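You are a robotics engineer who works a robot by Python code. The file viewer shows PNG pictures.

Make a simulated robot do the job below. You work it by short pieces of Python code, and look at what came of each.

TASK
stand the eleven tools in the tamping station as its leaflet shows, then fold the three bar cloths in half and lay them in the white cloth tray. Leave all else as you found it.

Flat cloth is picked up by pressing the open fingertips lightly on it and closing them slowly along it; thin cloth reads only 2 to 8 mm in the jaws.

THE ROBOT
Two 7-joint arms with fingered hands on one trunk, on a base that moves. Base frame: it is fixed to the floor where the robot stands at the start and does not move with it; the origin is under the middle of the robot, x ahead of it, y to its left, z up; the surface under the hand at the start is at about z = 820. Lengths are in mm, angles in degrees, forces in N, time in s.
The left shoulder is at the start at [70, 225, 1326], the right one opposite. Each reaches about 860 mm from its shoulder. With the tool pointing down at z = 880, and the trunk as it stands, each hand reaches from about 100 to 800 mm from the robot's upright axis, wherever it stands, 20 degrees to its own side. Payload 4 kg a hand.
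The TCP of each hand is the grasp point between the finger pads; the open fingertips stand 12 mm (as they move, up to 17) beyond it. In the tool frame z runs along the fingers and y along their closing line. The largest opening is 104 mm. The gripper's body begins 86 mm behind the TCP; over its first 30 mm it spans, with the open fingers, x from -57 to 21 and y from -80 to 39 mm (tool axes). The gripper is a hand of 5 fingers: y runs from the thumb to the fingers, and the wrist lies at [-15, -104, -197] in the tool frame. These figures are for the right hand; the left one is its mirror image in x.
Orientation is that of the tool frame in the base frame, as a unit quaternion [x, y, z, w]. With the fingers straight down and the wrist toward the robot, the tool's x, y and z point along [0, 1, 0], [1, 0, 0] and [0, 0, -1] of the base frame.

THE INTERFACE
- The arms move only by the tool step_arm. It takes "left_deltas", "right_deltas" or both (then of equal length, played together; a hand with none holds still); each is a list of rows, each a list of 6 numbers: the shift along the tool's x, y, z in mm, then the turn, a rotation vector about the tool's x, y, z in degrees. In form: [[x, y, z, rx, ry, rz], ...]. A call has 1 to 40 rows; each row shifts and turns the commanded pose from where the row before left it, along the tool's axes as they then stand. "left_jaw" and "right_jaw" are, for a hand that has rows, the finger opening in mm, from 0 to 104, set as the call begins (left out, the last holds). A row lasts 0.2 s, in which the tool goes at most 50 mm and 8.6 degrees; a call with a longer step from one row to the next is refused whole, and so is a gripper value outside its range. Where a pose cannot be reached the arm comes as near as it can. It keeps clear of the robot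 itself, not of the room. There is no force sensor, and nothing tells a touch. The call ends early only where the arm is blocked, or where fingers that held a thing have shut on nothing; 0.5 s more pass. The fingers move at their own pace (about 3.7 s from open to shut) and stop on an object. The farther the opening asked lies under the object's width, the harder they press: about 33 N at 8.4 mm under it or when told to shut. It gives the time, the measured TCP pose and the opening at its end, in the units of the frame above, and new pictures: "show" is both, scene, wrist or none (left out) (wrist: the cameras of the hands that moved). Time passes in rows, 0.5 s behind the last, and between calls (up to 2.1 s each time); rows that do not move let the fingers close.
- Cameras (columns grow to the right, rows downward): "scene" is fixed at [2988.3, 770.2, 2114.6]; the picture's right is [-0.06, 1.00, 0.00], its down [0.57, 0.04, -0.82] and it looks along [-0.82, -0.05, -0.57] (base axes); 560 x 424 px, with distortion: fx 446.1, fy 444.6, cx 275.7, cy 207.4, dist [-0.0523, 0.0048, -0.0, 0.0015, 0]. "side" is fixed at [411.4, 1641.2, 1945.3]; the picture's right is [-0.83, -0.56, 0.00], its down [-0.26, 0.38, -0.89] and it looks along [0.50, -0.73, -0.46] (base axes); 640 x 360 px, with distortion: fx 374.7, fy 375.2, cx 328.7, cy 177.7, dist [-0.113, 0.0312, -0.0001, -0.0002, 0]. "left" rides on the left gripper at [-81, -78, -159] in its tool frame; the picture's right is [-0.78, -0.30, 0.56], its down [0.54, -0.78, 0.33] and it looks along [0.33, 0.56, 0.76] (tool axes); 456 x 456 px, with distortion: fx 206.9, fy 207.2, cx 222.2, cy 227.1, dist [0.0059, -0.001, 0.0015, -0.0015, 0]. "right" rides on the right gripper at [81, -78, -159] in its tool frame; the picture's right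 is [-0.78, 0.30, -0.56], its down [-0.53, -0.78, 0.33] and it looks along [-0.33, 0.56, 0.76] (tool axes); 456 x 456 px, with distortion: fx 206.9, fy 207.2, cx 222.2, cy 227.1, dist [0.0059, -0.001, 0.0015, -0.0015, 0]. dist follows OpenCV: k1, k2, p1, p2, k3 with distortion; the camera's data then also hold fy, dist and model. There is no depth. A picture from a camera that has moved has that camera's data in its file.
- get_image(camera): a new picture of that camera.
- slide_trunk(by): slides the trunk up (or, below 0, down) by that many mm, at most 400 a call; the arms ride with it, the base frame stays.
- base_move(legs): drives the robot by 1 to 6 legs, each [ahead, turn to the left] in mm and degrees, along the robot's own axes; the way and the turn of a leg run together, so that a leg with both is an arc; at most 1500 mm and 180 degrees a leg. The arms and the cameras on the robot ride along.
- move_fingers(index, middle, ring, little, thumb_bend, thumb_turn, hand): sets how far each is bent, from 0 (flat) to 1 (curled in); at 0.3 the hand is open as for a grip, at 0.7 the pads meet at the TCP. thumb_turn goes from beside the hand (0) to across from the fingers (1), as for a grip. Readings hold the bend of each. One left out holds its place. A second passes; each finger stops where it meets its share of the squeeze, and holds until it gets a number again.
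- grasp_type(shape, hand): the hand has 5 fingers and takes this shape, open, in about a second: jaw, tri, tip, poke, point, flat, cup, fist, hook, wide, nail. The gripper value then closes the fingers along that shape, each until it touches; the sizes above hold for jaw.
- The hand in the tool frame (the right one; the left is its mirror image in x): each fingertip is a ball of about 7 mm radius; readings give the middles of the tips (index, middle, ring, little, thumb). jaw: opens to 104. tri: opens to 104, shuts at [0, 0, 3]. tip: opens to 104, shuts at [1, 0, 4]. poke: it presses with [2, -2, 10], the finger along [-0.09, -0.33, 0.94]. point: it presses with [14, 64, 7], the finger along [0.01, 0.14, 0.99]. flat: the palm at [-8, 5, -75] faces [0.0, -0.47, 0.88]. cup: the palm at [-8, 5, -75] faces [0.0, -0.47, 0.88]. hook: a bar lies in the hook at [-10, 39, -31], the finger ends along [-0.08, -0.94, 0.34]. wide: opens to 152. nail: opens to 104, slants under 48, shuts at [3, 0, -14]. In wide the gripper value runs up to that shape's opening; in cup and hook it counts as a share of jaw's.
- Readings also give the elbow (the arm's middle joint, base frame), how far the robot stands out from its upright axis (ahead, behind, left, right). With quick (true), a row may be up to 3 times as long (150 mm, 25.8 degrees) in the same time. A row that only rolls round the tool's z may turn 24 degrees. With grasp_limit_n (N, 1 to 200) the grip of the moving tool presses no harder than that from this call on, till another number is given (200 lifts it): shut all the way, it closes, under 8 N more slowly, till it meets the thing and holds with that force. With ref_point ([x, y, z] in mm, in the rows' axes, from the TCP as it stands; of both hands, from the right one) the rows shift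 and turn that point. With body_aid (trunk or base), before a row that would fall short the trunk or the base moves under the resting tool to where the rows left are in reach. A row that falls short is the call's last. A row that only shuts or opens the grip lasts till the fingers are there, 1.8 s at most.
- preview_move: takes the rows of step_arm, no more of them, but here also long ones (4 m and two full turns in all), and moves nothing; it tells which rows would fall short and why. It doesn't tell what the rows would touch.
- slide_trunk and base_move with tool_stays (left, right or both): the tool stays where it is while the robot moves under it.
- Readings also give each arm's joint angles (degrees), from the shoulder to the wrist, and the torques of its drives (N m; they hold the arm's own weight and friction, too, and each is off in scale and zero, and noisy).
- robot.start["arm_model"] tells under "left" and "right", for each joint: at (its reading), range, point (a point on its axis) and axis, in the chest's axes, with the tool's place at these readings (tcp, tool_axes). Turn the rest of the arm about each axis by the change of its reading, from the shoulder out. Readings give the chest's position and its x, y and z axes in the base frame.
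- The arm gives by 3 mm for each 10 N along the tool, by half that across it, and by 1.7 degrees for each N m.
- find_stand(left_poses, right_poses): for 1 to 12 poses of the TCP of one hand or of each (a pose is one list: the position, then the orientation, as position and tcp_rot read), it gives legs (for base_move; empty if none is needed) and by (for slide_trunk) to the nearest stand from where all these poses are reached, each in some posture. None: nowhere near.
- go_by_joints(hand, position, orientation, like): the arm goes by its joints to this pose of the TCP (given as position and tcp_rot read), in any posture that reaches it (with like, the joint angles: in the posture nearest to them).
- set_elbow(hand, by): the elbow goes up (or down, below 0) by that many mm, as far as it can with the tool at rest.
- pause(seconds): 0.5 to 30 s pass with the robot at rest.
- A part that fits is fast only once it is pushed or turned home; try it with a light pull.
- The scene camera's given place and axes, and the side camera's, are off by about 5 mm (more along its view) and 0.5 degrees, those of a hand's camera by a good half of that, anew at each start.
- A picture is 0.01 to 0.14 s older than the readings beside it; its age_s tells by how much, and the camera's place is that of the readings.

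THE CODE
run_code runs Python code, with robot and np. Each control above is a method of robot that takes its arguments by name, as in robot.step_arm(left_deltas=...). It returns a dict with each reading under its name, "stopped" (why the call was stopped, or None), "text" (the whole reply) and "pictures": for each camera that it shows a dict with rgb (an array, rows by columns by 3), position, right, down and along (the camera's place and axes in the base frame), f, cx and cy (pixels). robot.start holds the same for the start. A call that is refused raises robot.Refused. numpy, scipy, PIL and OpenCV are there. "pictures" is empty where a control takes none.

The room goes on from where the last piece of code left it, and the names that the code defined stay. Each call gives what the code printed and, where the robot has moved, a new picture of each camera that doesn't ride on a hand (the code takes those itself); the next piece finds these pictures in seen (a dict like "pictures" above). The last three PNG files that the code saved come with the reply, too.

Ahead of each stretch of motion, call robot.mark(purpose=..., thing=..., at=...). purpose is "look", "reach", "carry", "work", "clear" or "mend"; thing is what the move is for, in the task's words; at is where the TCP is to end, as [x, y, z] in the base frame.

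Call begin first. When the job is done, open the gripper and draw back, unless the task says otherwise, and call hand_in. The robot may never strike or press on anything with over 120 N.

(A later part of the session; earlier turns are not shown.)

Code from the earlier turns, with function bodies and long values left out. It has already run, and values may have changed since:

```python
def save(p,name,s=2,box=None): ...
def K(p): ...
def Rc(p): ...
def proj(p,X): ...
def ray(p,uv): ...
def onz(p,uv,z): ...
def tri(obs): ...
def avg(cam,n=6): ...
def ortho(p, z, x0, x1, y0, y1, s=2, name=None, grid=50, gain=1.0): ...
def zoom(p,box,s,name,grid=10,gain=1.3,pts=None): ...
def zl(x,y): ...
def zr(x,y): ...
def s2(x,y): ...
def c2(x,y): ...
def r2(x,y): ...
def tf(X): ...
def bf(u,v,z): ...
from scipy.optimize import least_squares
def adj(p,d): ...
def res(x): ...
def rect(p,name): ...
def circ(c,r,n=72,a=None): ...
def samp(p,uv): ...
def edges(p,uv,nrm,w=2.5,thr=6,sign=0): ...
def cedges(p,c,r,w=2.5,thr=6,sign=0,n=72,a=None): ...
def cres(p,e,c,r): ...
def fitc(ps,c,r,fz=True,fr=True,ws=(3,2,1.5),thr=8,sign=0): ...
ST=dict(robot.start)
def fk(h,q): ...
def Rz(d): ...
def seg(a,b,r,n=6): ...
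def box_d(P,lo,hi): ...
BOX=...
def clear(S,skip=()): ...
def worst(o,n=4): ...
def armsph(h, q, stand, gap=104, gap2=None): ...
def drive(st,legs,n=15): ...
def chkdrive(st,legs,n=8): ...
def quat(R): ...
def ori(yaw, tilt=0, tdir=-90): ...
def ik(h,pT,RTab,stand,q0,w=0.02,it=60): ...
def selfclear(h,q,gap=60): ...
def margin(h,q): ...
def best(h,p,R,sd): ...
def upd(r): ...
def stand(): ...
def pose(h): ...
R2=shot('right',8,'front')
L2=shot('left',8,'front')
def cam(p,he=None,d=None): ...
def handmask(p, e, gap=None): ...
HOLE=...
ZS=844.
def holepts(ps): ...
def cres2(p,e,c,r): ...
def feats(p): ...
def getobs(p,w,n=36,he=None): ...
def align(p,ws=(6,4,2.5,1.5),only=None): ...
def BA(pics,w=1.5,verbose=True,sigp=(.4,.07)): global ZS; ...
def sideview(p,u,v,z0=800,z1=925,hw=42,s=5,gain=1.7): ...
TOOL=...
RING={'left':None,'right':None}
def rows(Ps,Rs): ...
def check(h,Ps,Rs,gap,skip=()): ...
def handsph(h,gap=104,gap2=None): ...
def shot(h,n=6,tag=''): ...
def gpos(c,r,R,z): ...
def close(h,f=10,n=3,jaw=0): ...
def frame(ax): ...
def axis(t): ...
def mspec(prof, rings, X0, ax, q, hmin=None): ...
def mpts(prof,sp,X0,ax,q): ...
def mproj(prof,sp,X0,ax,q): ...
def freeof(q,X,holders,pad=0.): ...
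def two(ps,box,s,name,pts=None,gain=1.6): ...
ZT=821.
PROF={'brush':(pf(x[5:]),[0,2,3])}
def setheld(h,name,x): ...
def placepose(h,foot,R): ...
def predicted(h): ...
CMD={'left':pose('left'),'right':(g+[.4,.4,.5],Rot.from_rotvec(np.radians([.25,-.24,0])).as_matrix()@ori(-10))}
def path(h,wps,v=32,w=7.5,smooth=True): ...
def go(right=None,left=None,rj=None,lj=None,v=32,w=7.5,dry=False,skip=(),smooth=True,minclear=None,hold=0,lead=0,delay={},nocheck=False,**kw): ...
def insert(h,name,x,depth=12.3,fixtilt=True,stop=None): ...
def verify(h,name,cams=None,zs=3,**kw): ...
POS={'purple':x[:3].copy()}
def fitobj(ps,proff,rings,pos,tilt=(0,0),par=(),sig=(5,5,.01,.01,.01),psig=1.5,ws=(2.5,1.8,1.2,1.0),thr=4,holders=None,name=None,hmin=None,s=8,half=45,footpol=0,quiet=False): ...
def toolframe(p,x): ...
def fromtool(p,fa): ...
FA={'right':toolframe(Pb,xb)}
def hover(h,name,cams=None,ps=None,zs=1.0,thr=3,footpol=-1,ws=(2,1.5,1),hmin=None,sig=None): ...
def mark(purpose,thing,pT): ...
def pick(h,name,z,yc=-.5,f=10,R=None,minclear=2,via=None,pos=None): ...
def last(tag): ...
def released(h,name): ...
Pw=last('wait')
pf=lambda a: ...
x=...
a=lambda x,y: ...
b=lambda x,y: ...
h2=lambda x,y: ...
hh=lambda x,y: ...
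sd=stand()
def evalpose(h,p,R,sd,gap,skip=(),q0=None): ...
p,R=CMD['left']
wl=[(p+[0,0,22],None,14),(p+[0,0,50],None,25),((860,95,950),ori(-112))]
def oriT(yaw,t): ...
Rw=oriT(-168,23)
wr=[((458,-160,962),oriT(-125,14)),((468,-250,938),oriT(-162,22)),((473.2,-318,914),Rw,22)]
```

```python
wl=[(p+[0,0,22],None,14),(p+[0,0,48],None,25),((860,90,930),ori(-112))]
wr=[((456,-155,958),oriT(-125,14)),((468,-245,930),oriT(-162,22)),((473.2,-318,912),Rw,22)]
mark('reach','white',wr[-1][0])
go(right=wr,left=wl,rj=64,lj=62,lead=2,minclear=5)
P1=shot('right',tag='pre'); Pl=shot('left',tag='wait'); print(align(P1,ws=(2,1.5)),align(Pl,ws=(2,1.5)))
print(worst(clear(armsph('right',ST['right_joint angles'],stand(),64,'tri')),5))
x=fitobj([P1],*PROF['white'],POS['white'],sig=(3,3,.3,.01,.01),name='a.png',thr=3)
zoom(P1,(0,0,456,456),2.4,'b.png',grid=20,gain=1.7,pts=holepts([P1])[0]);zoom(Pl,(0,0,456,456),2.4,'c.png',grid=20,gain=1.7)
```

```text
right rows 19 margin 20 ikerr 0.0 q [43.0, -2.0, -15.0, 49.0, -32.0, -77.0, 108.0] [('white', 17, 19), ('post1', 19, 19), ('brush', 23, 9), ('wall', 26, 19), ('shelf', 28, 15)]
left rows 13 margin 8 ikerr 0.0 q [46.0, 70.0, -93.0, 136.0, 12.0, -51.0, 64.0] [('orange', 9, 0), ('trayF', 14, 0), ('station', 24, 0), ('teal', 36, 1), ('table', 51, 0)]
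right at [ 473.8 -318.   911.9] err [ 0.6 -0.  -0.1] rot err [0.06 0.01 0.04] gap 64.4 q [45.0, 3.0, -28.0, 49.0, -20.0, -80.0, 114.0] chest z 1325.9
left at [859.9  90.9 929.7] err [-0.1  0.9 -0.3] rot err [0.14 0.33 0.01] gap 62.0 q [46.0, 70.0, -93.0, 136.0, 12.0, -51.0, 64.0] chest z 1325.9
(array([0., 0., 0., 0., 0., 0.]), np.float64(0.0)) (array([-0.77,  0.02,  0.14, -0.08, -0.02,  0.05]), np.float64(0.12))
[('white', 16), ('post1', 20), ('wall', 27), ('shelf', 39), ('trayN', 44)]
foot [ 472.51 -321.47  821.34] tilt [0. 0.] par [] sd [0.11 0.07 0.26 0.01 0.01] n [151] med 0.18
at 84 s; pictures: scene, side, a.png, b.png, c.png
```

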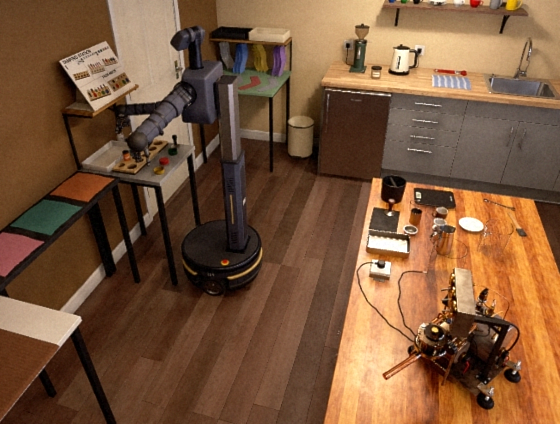

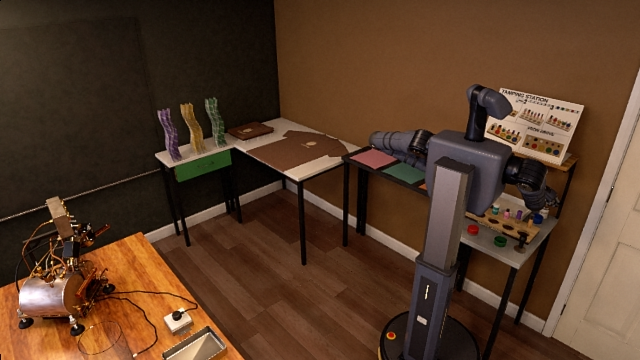

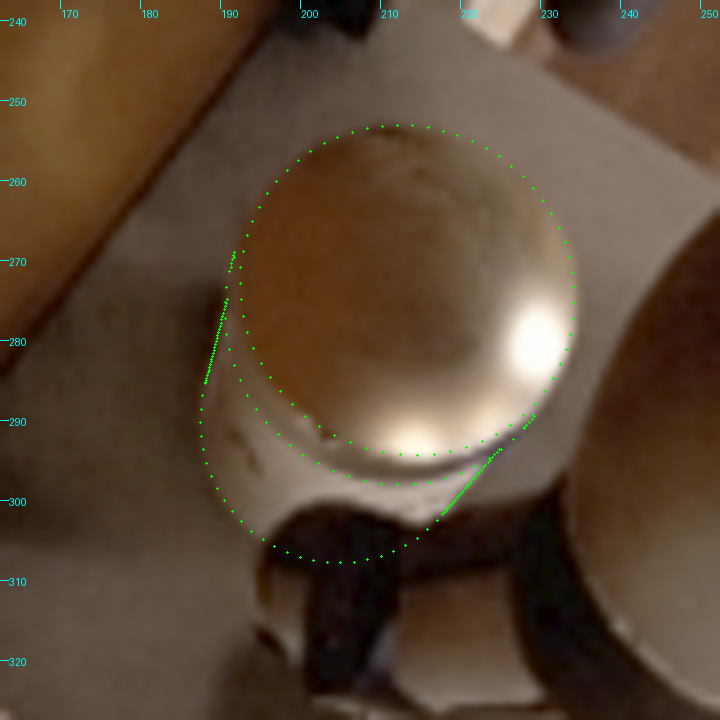

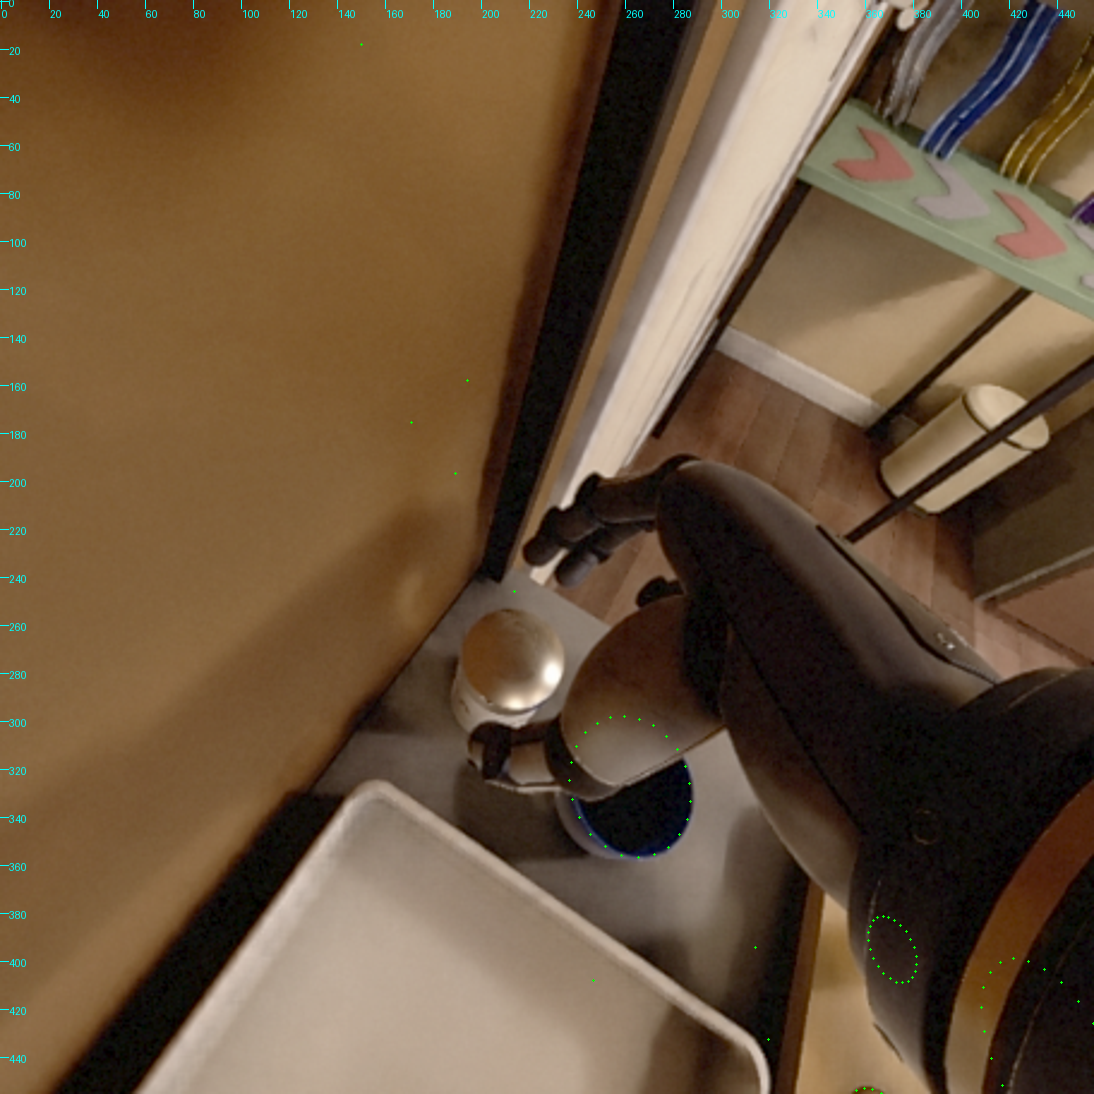

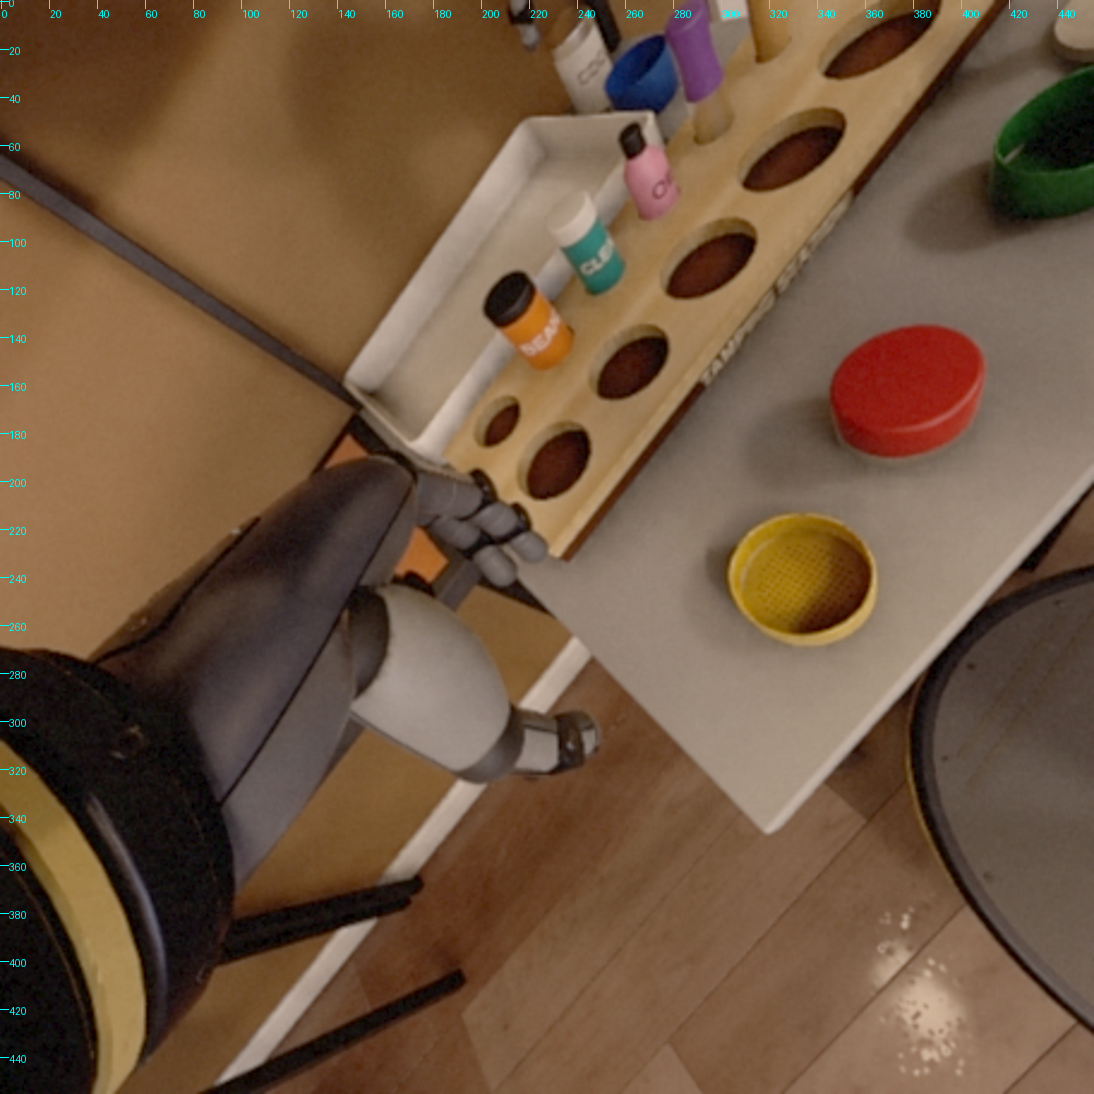

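```python
POS['white']=np.array([472.8,-321.7,821.3])
R=CMD['right'][1]; g=np.array([*POS['white'][:2],868.])+R[:,1]*.3; g[:2]-=(R[:,2]*3.5)[:2]
xb=pick('right','white',868,pos=g)
pp,Rp=placepose('right',(*HOLE['white'][:2],ZS+5),oriT(-55,23))
p0=CMD['right'][0]
wps=[(p0+[0,2,28],None,16),(p0+[8,22,58],None,25),((620,-235,926),oriT(-115,23)),((775,-175,926),oriT(-62,23)),(pp+[0,-12,22],Rp,20),(pp,Rp,12)]
go(right=wps,dry=True)
```

```text
right rows 5 margin 18 ikerr 0.0 q [47.0, 1.0, -29.0, 37.0, -22.0, -71.0, 118.0] [('post1', 16, 5), ('trayN', 17, 5), ('wall', 24, 5), ('trayB', 28, 5), ('blue', 31, 5)]
right at [ 472.1 -320.8  867.2] err [ 0.1 -0.4 -0.8] rot err [-0.02  0.09  0.1 ] gap 64.4 q [47.0, 1.0, -28.0, 37.0, -22.0, -71.0, 118.0] chest z 1325.9
(array([0., 0., 0., 0., 0., 0.]), np.float64(0.0))
gap 37.3 [[7.8, 24.2, 3.9], [-9.3, 24.7, 4.1], [-24.8, -7.0, -60.1], [-36.0, -7.1, -66.2], [-0.1, -27.9, 3.2]] t 87.6 [ 471.9 -320.6  867. ]
(array([0., 0., 0., 0., 0., 0.]), np.float64(0.0))
foot [ 472.34 -321.4   821.2 ] tilt [0. 0.] par [] sd [0.11 0.06 0.23 0.01 0.01] n [152] med 0.18
foot [ 472.8  -320.85  821.35] tilt [-0.07  0.08] par [] sd [0.25 0.17 0.25 0.23 0.21] n [100] med 0.15
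in hand: foot [-17.44  -0.89  42.19] axis deg [22.31  0.15]
right rows 28 margin 18 ikerr 0.0 q [38.0, 7.0, -56.0, 75.0, 42.0, -51.0, 25.0] [('held-station', 5, 28), ('held-trayF', 15, 23), ('held-blue', 18, 4), ('held-trayN', 18, 9), ('orange', 20, 28)]
at 88 s; pictures: scene, side, a.png
```

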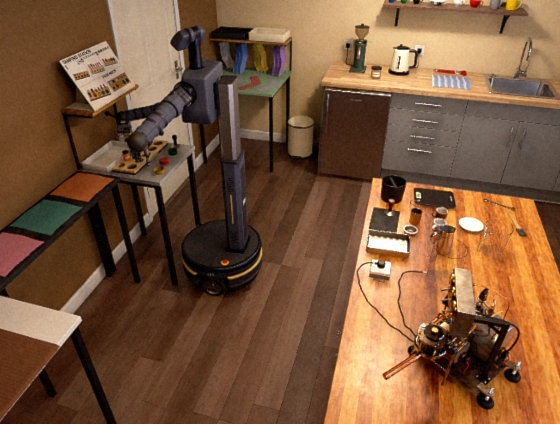

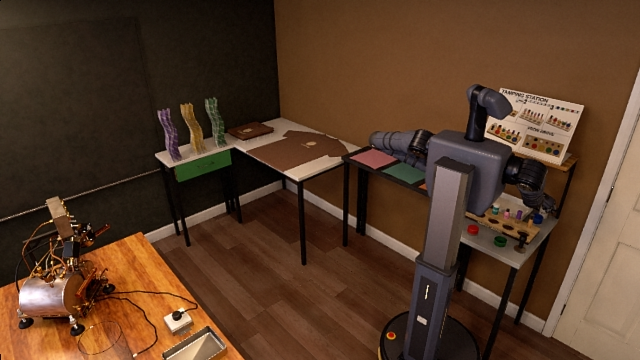

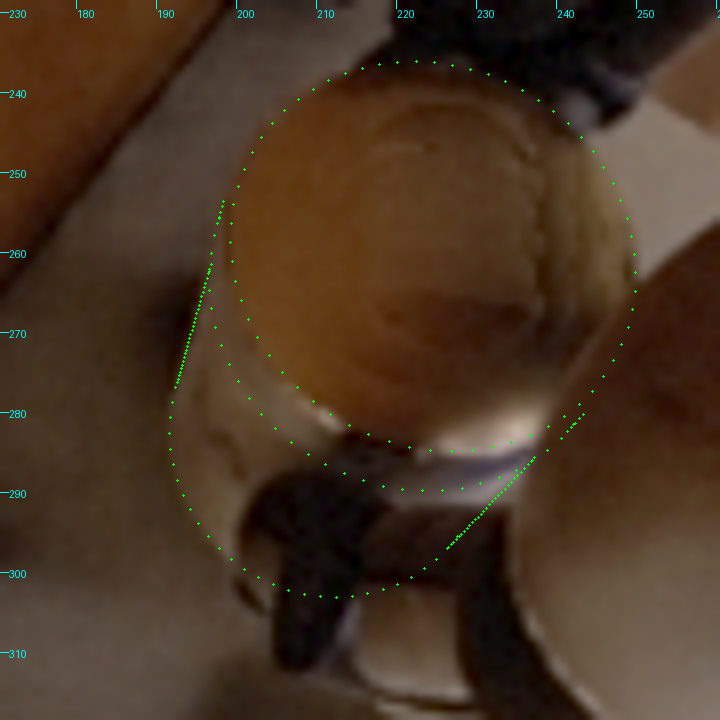

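```python
mark('carry','white',pp)
go(right=wps,minclear=3)
xh,ps=hover('right','white',['right','left'])
```

```text
right rows 28 margin 18 ikerr 0.0 q [38.0, 7.0, -56.0, 75.0, 42.0, -51.0, 25.0] [('held-station', 5, 28), ('held-trayF', 15, 23), ('held-blue', 18, 4), ('held-trayN', 18, 9), ('orange', 20, 28)]
right at [ 795.8 -113.3  897.8] err [-0.   0.3 -0.8] rot err [-0.   -0.    0.25] gap 34.6 q [39.0, 8.0, -56.0, 74.0, 42.0, -50.0, 25.0] chest z 1325.9
(array([ 0.42,  0.18, -0.53,  0.04,  0.09, -0.02]), np.float64(0.15)) (array([-0.48,  0.2 , -0.56, -0.38,  0.05, -0.02]), np.float64(0.1)) pred [ 795.98 -112.18  851.62] [ 0.1 -0. ]
foot [ 794.77 -112.6   851.9 ] tilt [ 0.48 -0.27] par [] sd [0.13 0.14 0.14 0.17 0.15] n [102, 149] med 0.17
hole [ 795.72 -112.76   22.75] off [-0.94  0.16  3.95]
in hand: foot [-18.3   -1.3   42.09] axis deg [22.52  0.65]
at 94 s; pictures: scene, side, a.png
```

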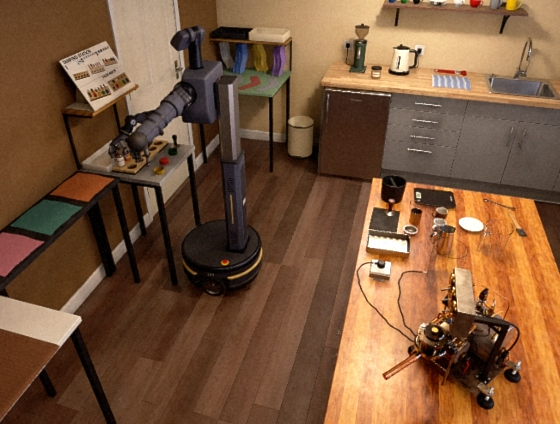

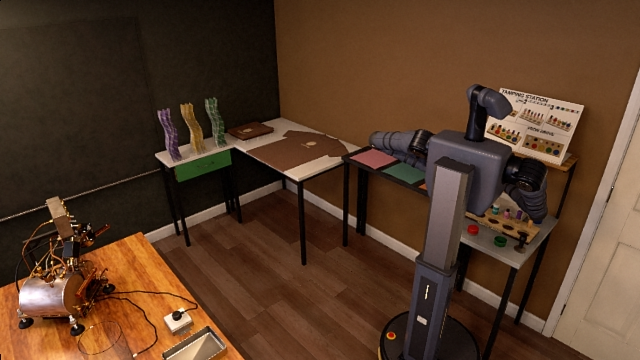

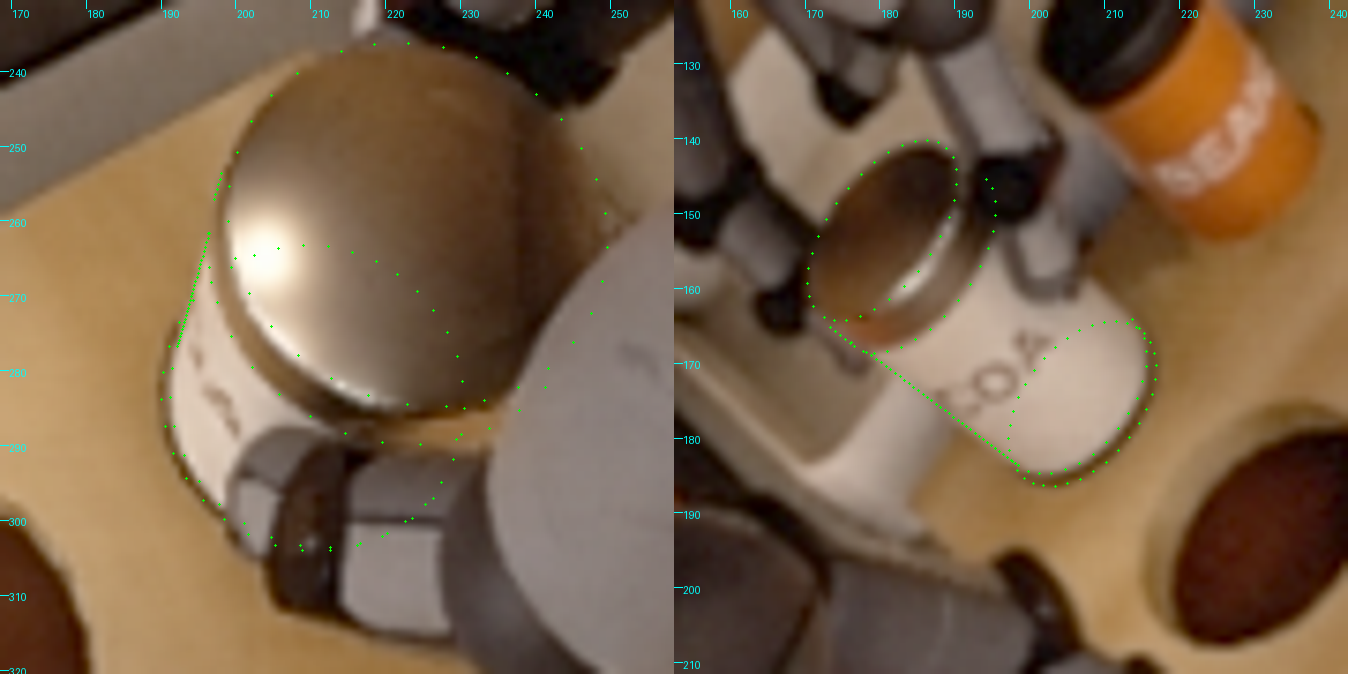

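```python
FA['right']=toolframe(ps[0],xh); xh[0]+=.15
insert('right','white',xh,depth=11.6)
xv,ps=hover('right','white',['right','left'],zs=3,hmin=14,footpol=0)
```

```text
corr [ 0.79 -0.16 -3.95]
right at [ 796.7 -113.4  883.1] err [0.4 0.1 0. ] rot err [-0.03 -0.04  0.28] gap 34.6 q [38.0, 7.0, -57.0, 72.0, 43.0, -47.0, 23.0] chest z 1326.0
(array([ 0.39,  0.16, -0.71,  0.1 ,  0.1 , -0.07]), np.float64(0.16)) (array([-0.37,  0.17, -0.66, -0.41,  0.05, -0.02]), np.float64(0.1)) pred [ 796.   -112.92  837.01] [-0. -0.]
foot [ 795.27 -113.04  837.39] tilt [0.44 0.03] par [] sd [0.29 0.33 0.16 0.32 0.31] n [85, 94] med 0.2
hole [ 795.72 -112.76   22.75] off [ -0.45  -0.28 -10.57]
in hand: foot [-18.85  -1.66  41.64] axis deg [22.88  0.91]
at 95 s; pictures: scene, side, a.png
```

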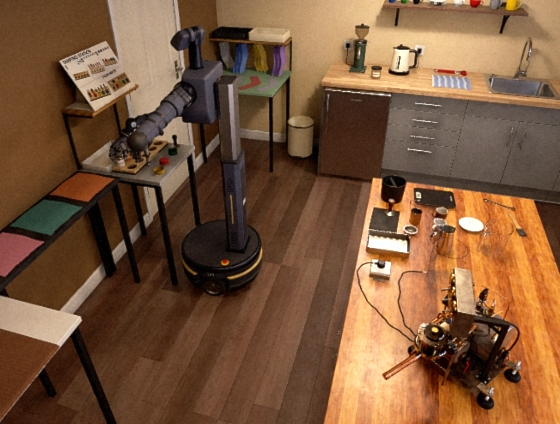

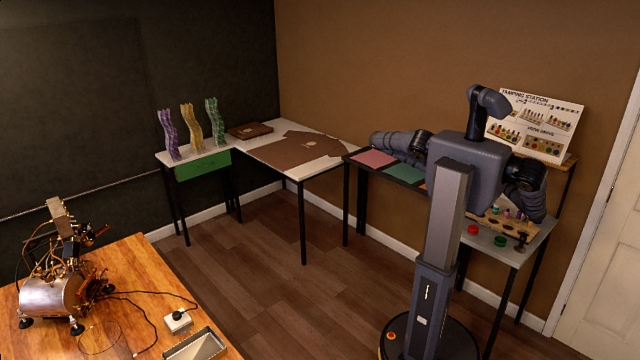

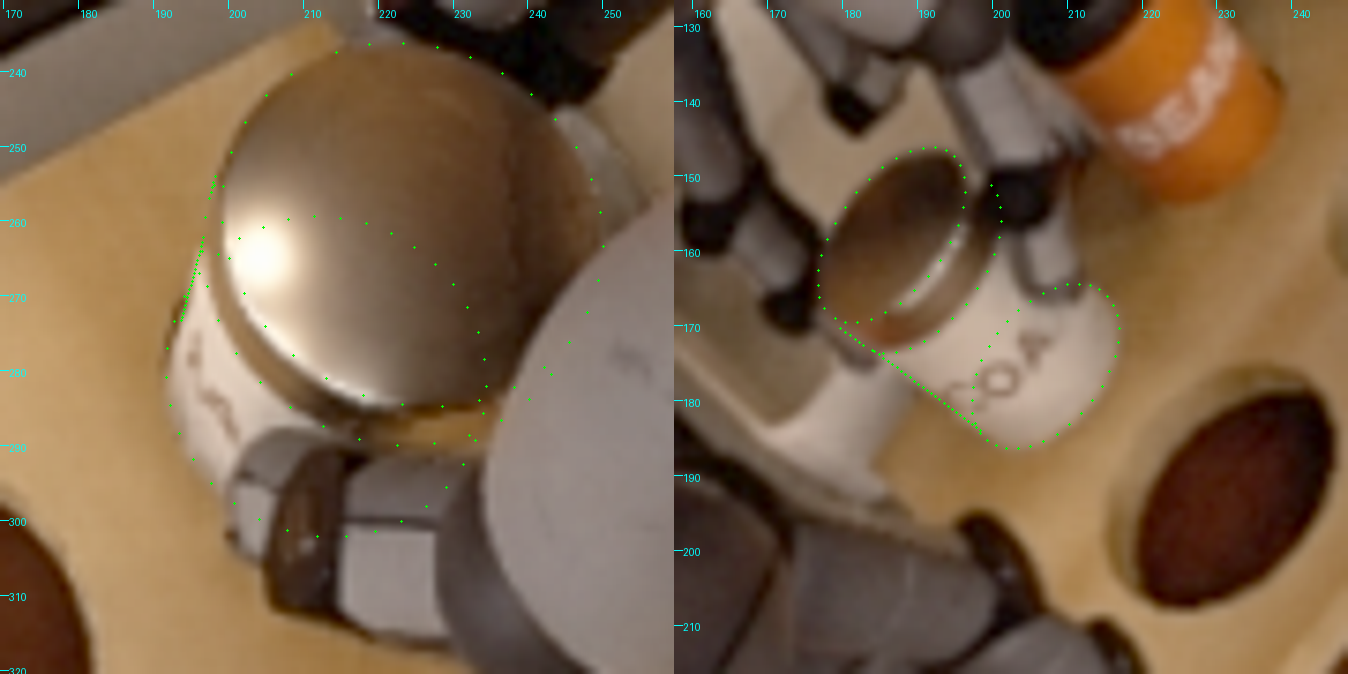

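```python
released('right','white')
p,R=CMD['right']; Rn=ori(-95)
wr=[(p+[0,0,22],None,14),(p+[-5,0,55],None,25),((620,-165,950),oriT(-78,10)),((500,-215,925),Rn),((480,-246.6,882),Rn,22)]
mark('reach','blue',wr[-1][0])
go(right=wr,rj=68,lead=2,minclear=1)
P1=shot('right',tag='pre'); print(align(P1,ws=(2,1.5)))
pf=lambda a:[(0,a[0]),(a[1],a[2])]
x=fitobj([R2,L2,Pw,P1],pf,[0,1],(480,-246.6,ZT),par=(29,32,29.2),sig=(3,3,.3,.01,.01),name='a.png',half=40,thr=3,psig=1.5,ws=(2.5,1.5,1.2,1))
zoom(P1,(100,150,330,380),5,'b.png',grid=20,gain=1.7)
```

```text
right rows 20 margin 30 ikerr 0.0 q [39.0, 28.0, -47.0, 76.0, 18.0, -62.0, 49.0] [('white', 8, 1), ('orange', 10, 0), ('trayF', 12, 0), ('blue', 21, 20), ('station', 21, 0)]
right at [ 480.  -247.3  881. ] err [ 0.  -0.7 -1. ] rot err [0.11 0.12 0.2 ] gap 66.3 q [38.0, 27.0, -47.0, 75.0, 18.0, -62.0, 48.0] chest z 1325.3
(array([ 0.26, -0.67, -0.8 , -0.01,  0.22, -0.  ]), np.float64(0.12))
foot [ 479.96 -246.75  821.73] tilt [-0. -0.] par [29.92 30.91 29.29] sd [0.09 0.11 0.2  0.01 0.01] n [152, 158, 89, 137] med 0.18
at 101 s; pictures: scene, side, a.png, b.png
```

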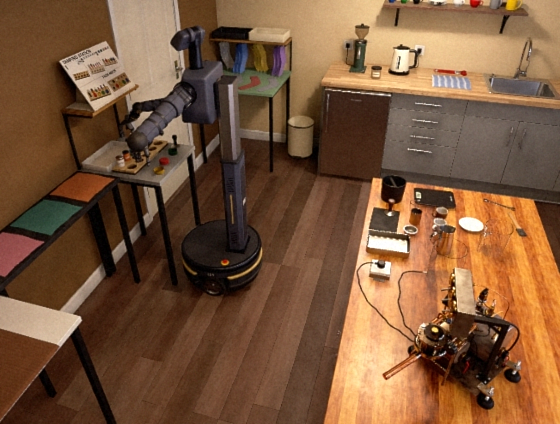

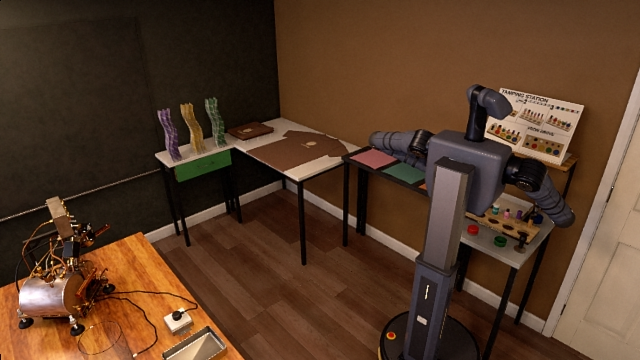

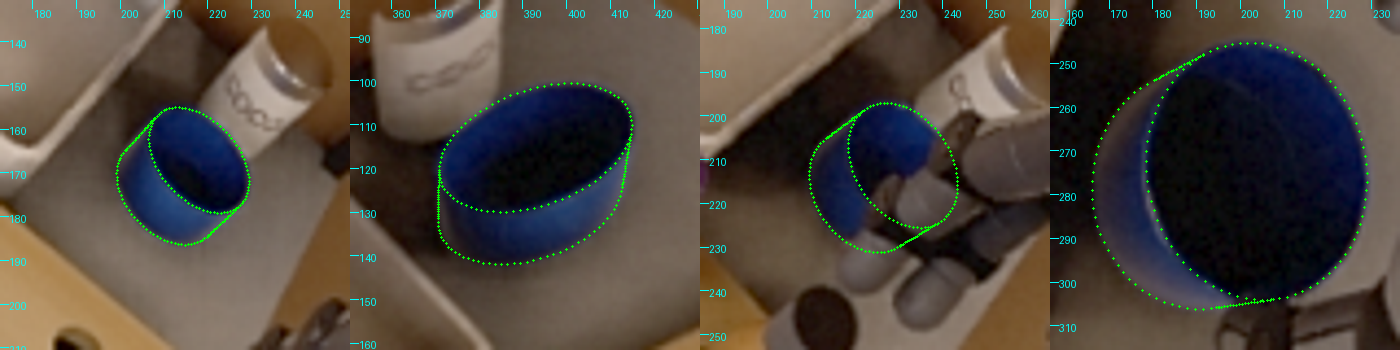

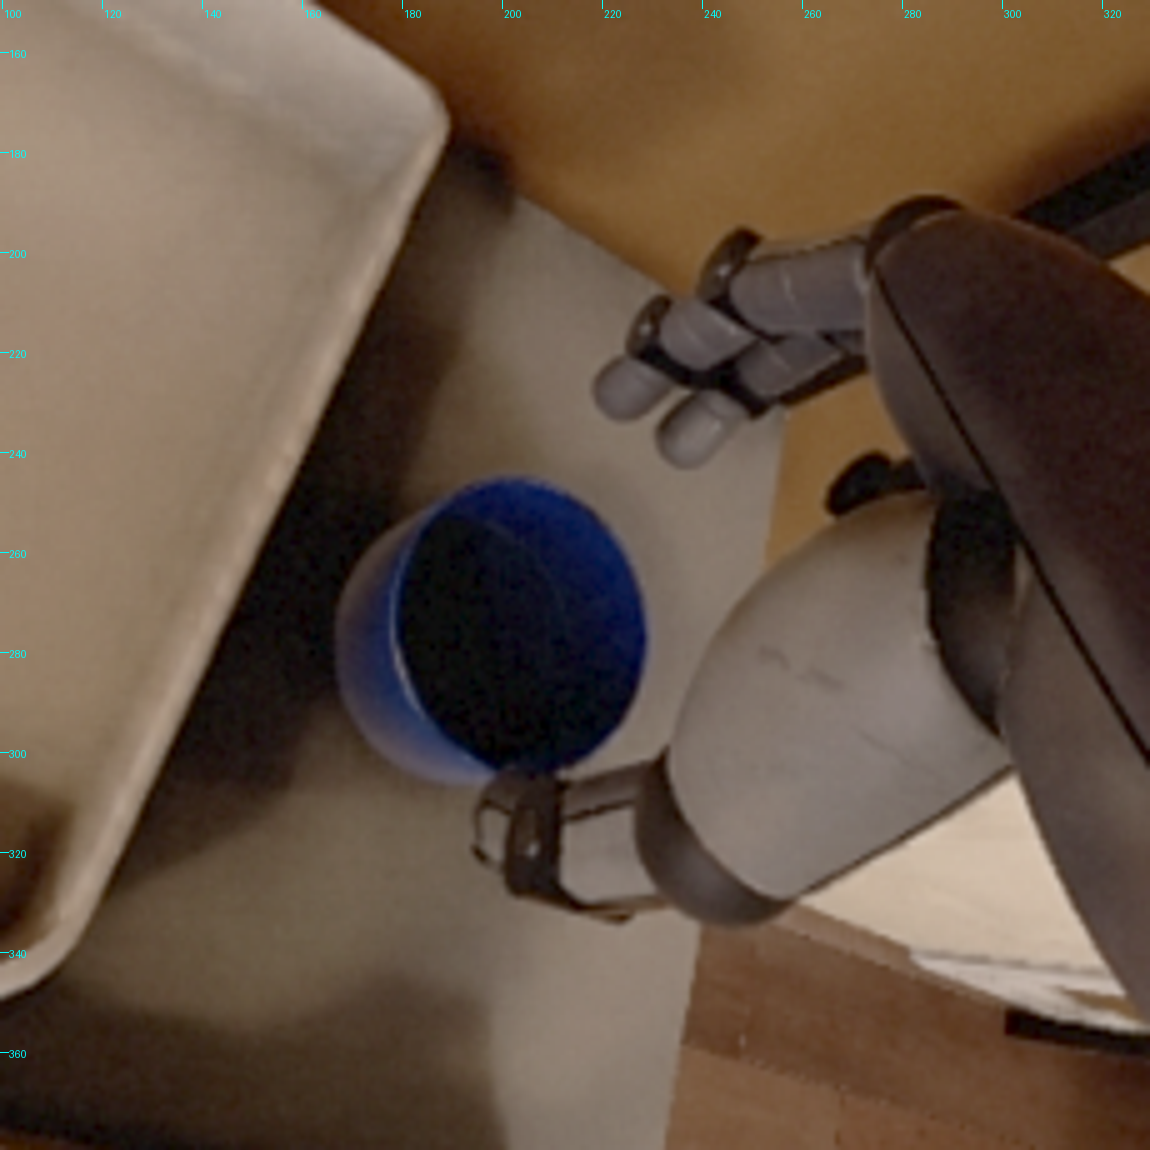

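```python
PROF['blue']=([(0,29.95),(30,29.95),(31.6,29.2)],[0,2]); POS['blue']=np.array([479.9,-246.7,821.1])
def pick(h,name,z,yc=-.5,f=10,R=None,minclear=2,via=None,pos=None,jaw=None,v=20):
    R=CMD[h][1] if R is None else R; c=POS[name]; g=np.array([c[0],c[1],z])-R[:,1]*yc if pos is None else pos
    e=pose(h)[0]-CMD[h][0]; g[:2]-=.5*e[:2]
    mark('reach',name,g); go(**{h:(via or [])+[(g,R)],h[0]+'j':jaw},v=v,skip=(name,),minclear=minclear)
    Pa=shot(h,tag='open'); print(align(Pa,ws=(2,1.5))); close(h,f,1); Pb=shot(h,tag='closed'); Pb['gone'].add(name); Pb['d']=Pa['d'].copy()
    xa=fitobj([Pa],*PROF[name],c,sig=(2,2,.3,.01,.01),thr=3)
    xb=fitobj([Pb],*PROF[name],xa[:3]+[0,0,.1],sig=(3,3,.3,1.5,1.5),ws=(3,2,1.5,1),name='a.png',thr=3,half=int(max(45,2*HOLE[name][2])))
    FA[h]=toolframe(Pb,xb); setheld(h,name,xb); return xb
xb=pick('right','blue',847.5,yc=-.3,jaw=78,v=10)
pp,Rp=placepose('right',(*HOLE['blue'][:2],ZS+5),ori(-135))
p0=CMD['right'][0]
wps=[(p0+[0,3,35],None,18),((478,-212,938),ori(-100),28),((476,-160,968),ori(-110),28),((476,-65,966),ori(-130)),(pp+[0,0,45],Rp,28),(pp,Rp,15)]
go(right=wps,dry=True)
```

```text
right rows 6 margin 40 ikerr 0.0 q [37.0, 26.0, -48.0, 70.0, 16.0, -57.0, 49.0] [('table', 15, 6), ('trayN', 41, 6), ('station', 45, 6), ('brush', 47, 6), ('trayF', 48, 6)]
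right at [ 480.5 -247.3  846.4] err [ 0.7 -0.7 -1.1] rot err [-0.01  0.11  0.2 ] gap 75.9 q [37.0, 25.0, -48.0, 70.0, 16.0, -57.0, 48.0] chest z 1325.3
(array([ 0.6 , -1.17, -0.08, -0.  ,  0.18, -0.  ]), np.float64(0.11))
gap 52.5 [[9.3, 34.4, 4.8], [-8.4, 35.4, 4.1], [-24.4, -6.7, -59.9], [-35.4, -7.3, -66.2], [0.9, -33.8, 2.8]] t 103.9 [ 480.4 -247.4  846.6]
foot [ 479.99 -247.24  820.96] tilt [-0.  0.] par [] sd [0.12 0.11 0.24 0.01 0.01] n [124] med 0.22
foot [ 479.48 -250.52  821.05] tilt [0.41 0.3 ] par [] sd [0.15 0.18 0.25 0.26 0.33] n [101] med 0.17
in hand: foot [-0.65  3.15 25.56] axis deg [ 0.28 -0.31]
right rows 18 margin 2 ikerr 0.0 q [16.0, 29.0, -48.0, 112.0, -6.0, -105.0, 95.0] [('held-station', 5, 18), ('held-brush', 13, 12), ('table', 15, 0), ('brush', 18, 18), ('station', 19, 18)]
at 104 s; pictures: scene, side, a.png
```

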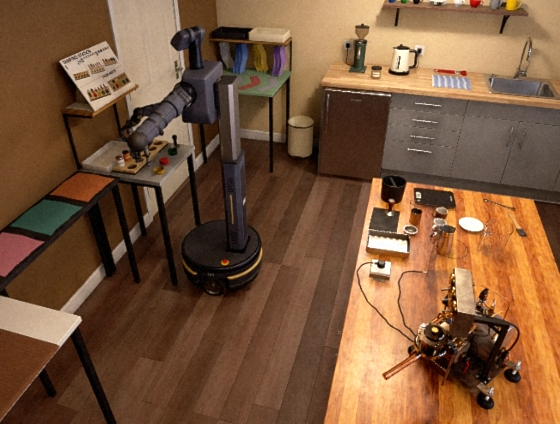

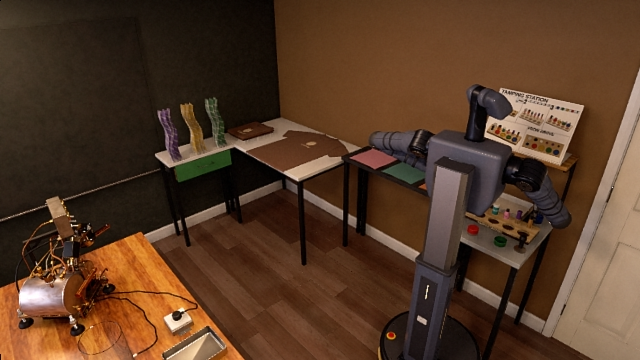

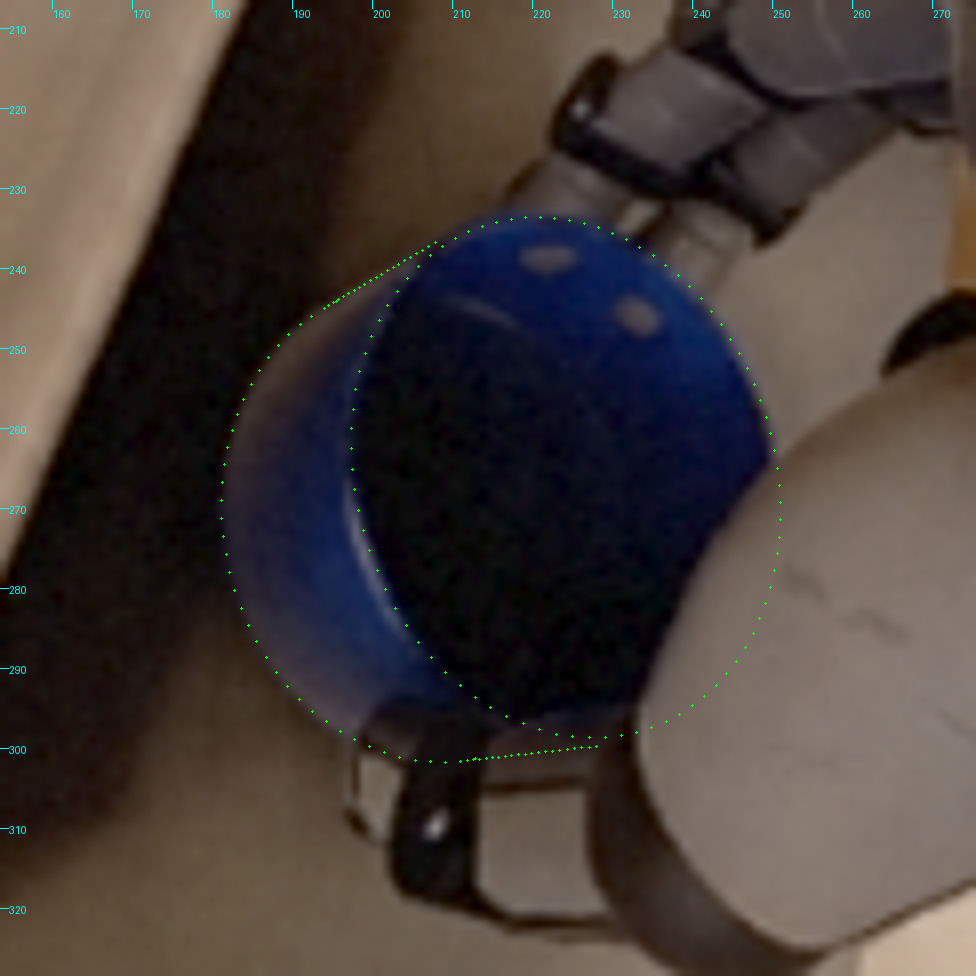

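```python
pp,Rp=placepose('right',(*HOLE['blue'][:2],ZS+5),ori(-130))
wps=[(p0+[0,3,35],None,18),((478,-212,938),ori(-98),28),((476,-160,968),ori(-104),28),((476,-65,966),ori(-118)),(pp+[0,2,45],Rp,28),(pp,Rp,15)]
mark('carry','blue',pp)
go(right=wps,minclear=3)
xh,ps=hover('right','blue',['right','left'],footpol=0)
```

```text
right rows 18 margin 7 ikerr 0.0 q [15.0, 31.0, -48.0, 113.0, -5.0, -101.0, 92.0] [('held-station', 5, 18), ('held-brush', 13, 12), ('brush', 15, 18), ('table', 15, 0), ('station', 19, 18)]
right at [478.8 -39.8 877.8] err [ 0.7 -0.1 -0.7] rot err [-0.17 -0.03  0.24] gap 52.5 q [15.0, 31.0, -48.0, 113.0, -5.0, -101.0, 92.0] chest z 1325.6
(array([ 0.16,  0.16, -0.14,  0.04, -0.07, -0.07]), np.float64(0.11)) (array([-0.36,  0.13, -1.08, -0.52,  0.09, -0.07]), np.float64(0.1)) pred [476.64 -40.35 852.15] [-0.3  0.2]
foot [476.98 -40.62 851.82] tilt [-0.65  1.02] par [] sd [0.14 0.12 0.21 0.22 0.35] n [99, 43] med 0.13
hole [475.77 -41.67  30.77] off [1.21 1.05 3.86]
in hand: foot [-1.09  1.91 25.97] axis deg [-0.74 -0.57]
at 108 s; pictures: scene, side, a.png
```

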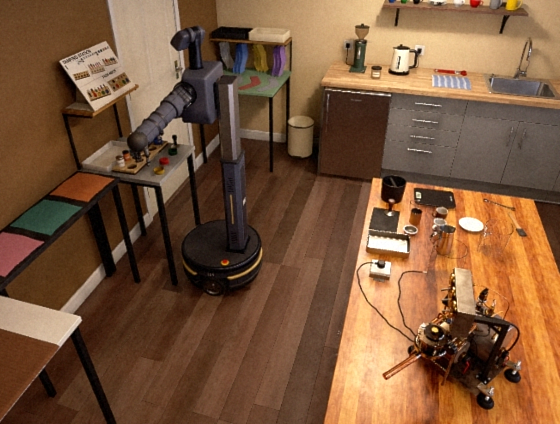

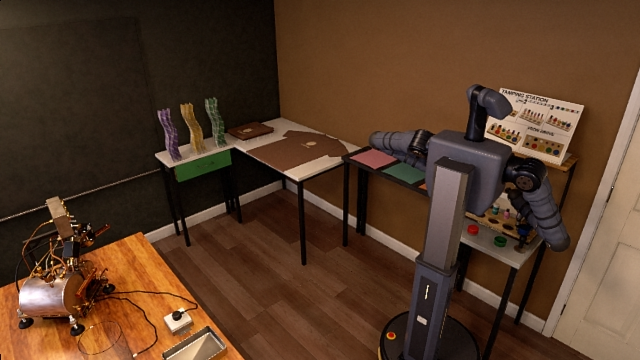

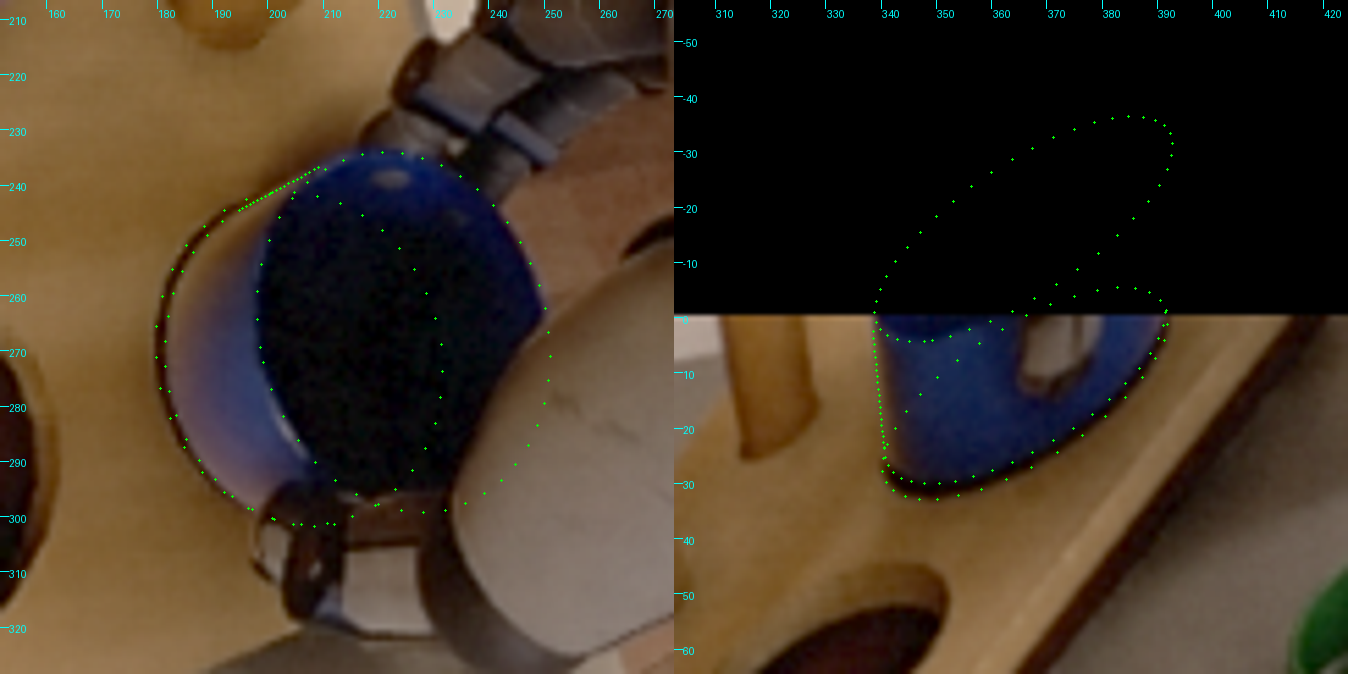

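```python
def align(p,ws=(2,1.5),only=None):
    d=np.zeros(6)
    for w in ws:
        p['d']=d; O=getobs(p,w); F=feats(p)
        if only: O={k:e for k,e in O.items() if k[0]==only}
        if not O: return 'none'
        def f(d): 
            q=cam(p,d=d); r=np.concatenate([cres2(q,e,*F[k][:2]) for k,e in O.items()]); c=w/5
            return np.r_[np.sign(r)*np.sqrt(c*c*np.log1p((r/c)**2))/.5,d/[.7,.7,.7,.1,.1,.1]]
        s=least_squares(f,d); d=s.x
    p['d']=d
    return d.round(2).tolist(),round(np.median(np.abs(s.fun))*.5,2),list(O)
for p in ps: print(align(p))
xh,ps=hover('right','blue',ps=ps,footpol=-1)
xh1,_=hover('right','blue',ps=ps[:1],footpol=-1,zs=.4)
```

```text
([0.16, 0.04, 0.26, 0.04, -0.0, -0.01], np.float64(0.16), ['Hyellow', 'Hgreen', 'Cgreen', 'Ctamperb'])
([-0.7, -0.16, 0.18, 0.01, -0.02, 0.05], np.float64(0.17), ['Htamper', 'Hred', 'Hyellow', 'Hgreen', 'Cyellow', 'Cred', 'Cgreen'])
pred [476.63 -40.48 852.55] [-0.2  0.2]
foot [476.91 -40.68 852.19] tilt [-0.34  0.36] par [] sd [0.13 0.12 0.2  0.21 0.33] n [102, 60] med 0.16
hole [475.77 -41.67  30.77] off [1.14 0.99 4.24]
in hand: foot [-1.1   2.   25.59] axis deg [-0.08 -0.26]
pred [476.63 -40.48 852.55] [-0.2  0.2]
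foot [476.98 -40.64 852.27] tilt [-0.19 -0.17] par [] sd [0.19 0.13 0.29 0.23 0.35] n [100] med 0.12
hole [475.77 -41.67  30.77] off [1.21 1.03 4.32]
in hand: foot [-1.08  1.92 25.52] axis deg [0.37 0.04]
at 108 s; pictures: a.png
```

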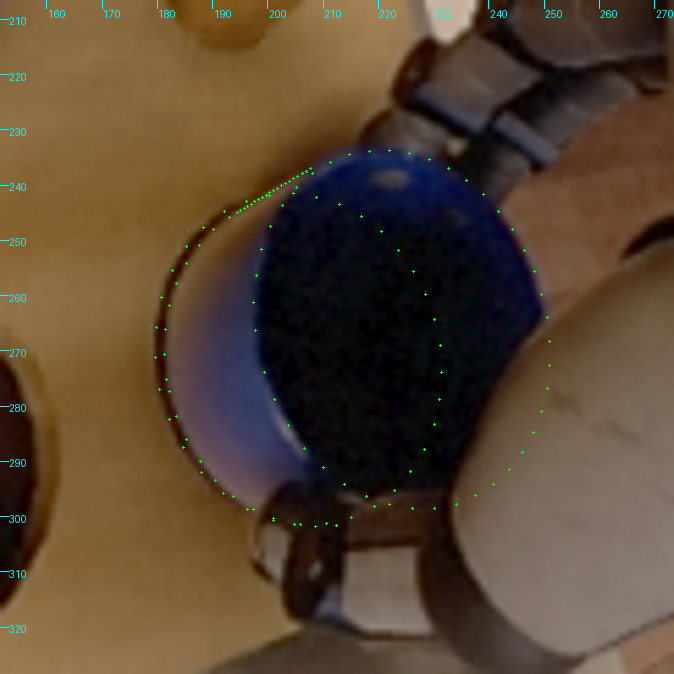

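```python
FA['right']=toolframe(ps[0],xh); setheld('right','blue',xh)
insert('right','blue',xh,depth=11.4)
xv,ps=hover('right','blue',['right','left'],zs=3,hmin=14,footpol=0)
```

```text
in hand: foot [-1.1   2.   25.59] axis deg [-0.08 -0.26]
corr [-1.14 -0.99 -4.24]
right at [477.5 -41.7 862.5] err [ 0.4 -0.9 -0.4] rot err [-0.01 -0.15  0.24] gap 52.5 q [15.0, 31.0, -49.0, 110.0, -5.0, -99.0, 93.0] chest z 1326.2
([0.24, 0.01, -0.16, 0.0, 0.0, 0.0], np.float64(0.12), ['Hgreen']) ([-0.43, -0.27, 0.22, -0.05, -0.02, -0.03], np.float64(0.1), ['Htamper', 'Hred', 'Hyellow', 'Hgreen']) pred [475.59 -42.41 836.48] [-0.1 -0.1]
foot [475.31 -41.02 837.62] tilt [ 0.79 -0.7 ] par [] sd [0.27 0.33 0.31 0.33 0.55] n [49, 37] med 0.21
hole [475.77 -41.67  30.77] off [ -0.46   0.65 -10.33]
in hand: foot [-2.12  1.07 24.87] axis deg [ 0.96 -0.43]
at 110 s; pictures: scene, side, a.png
```

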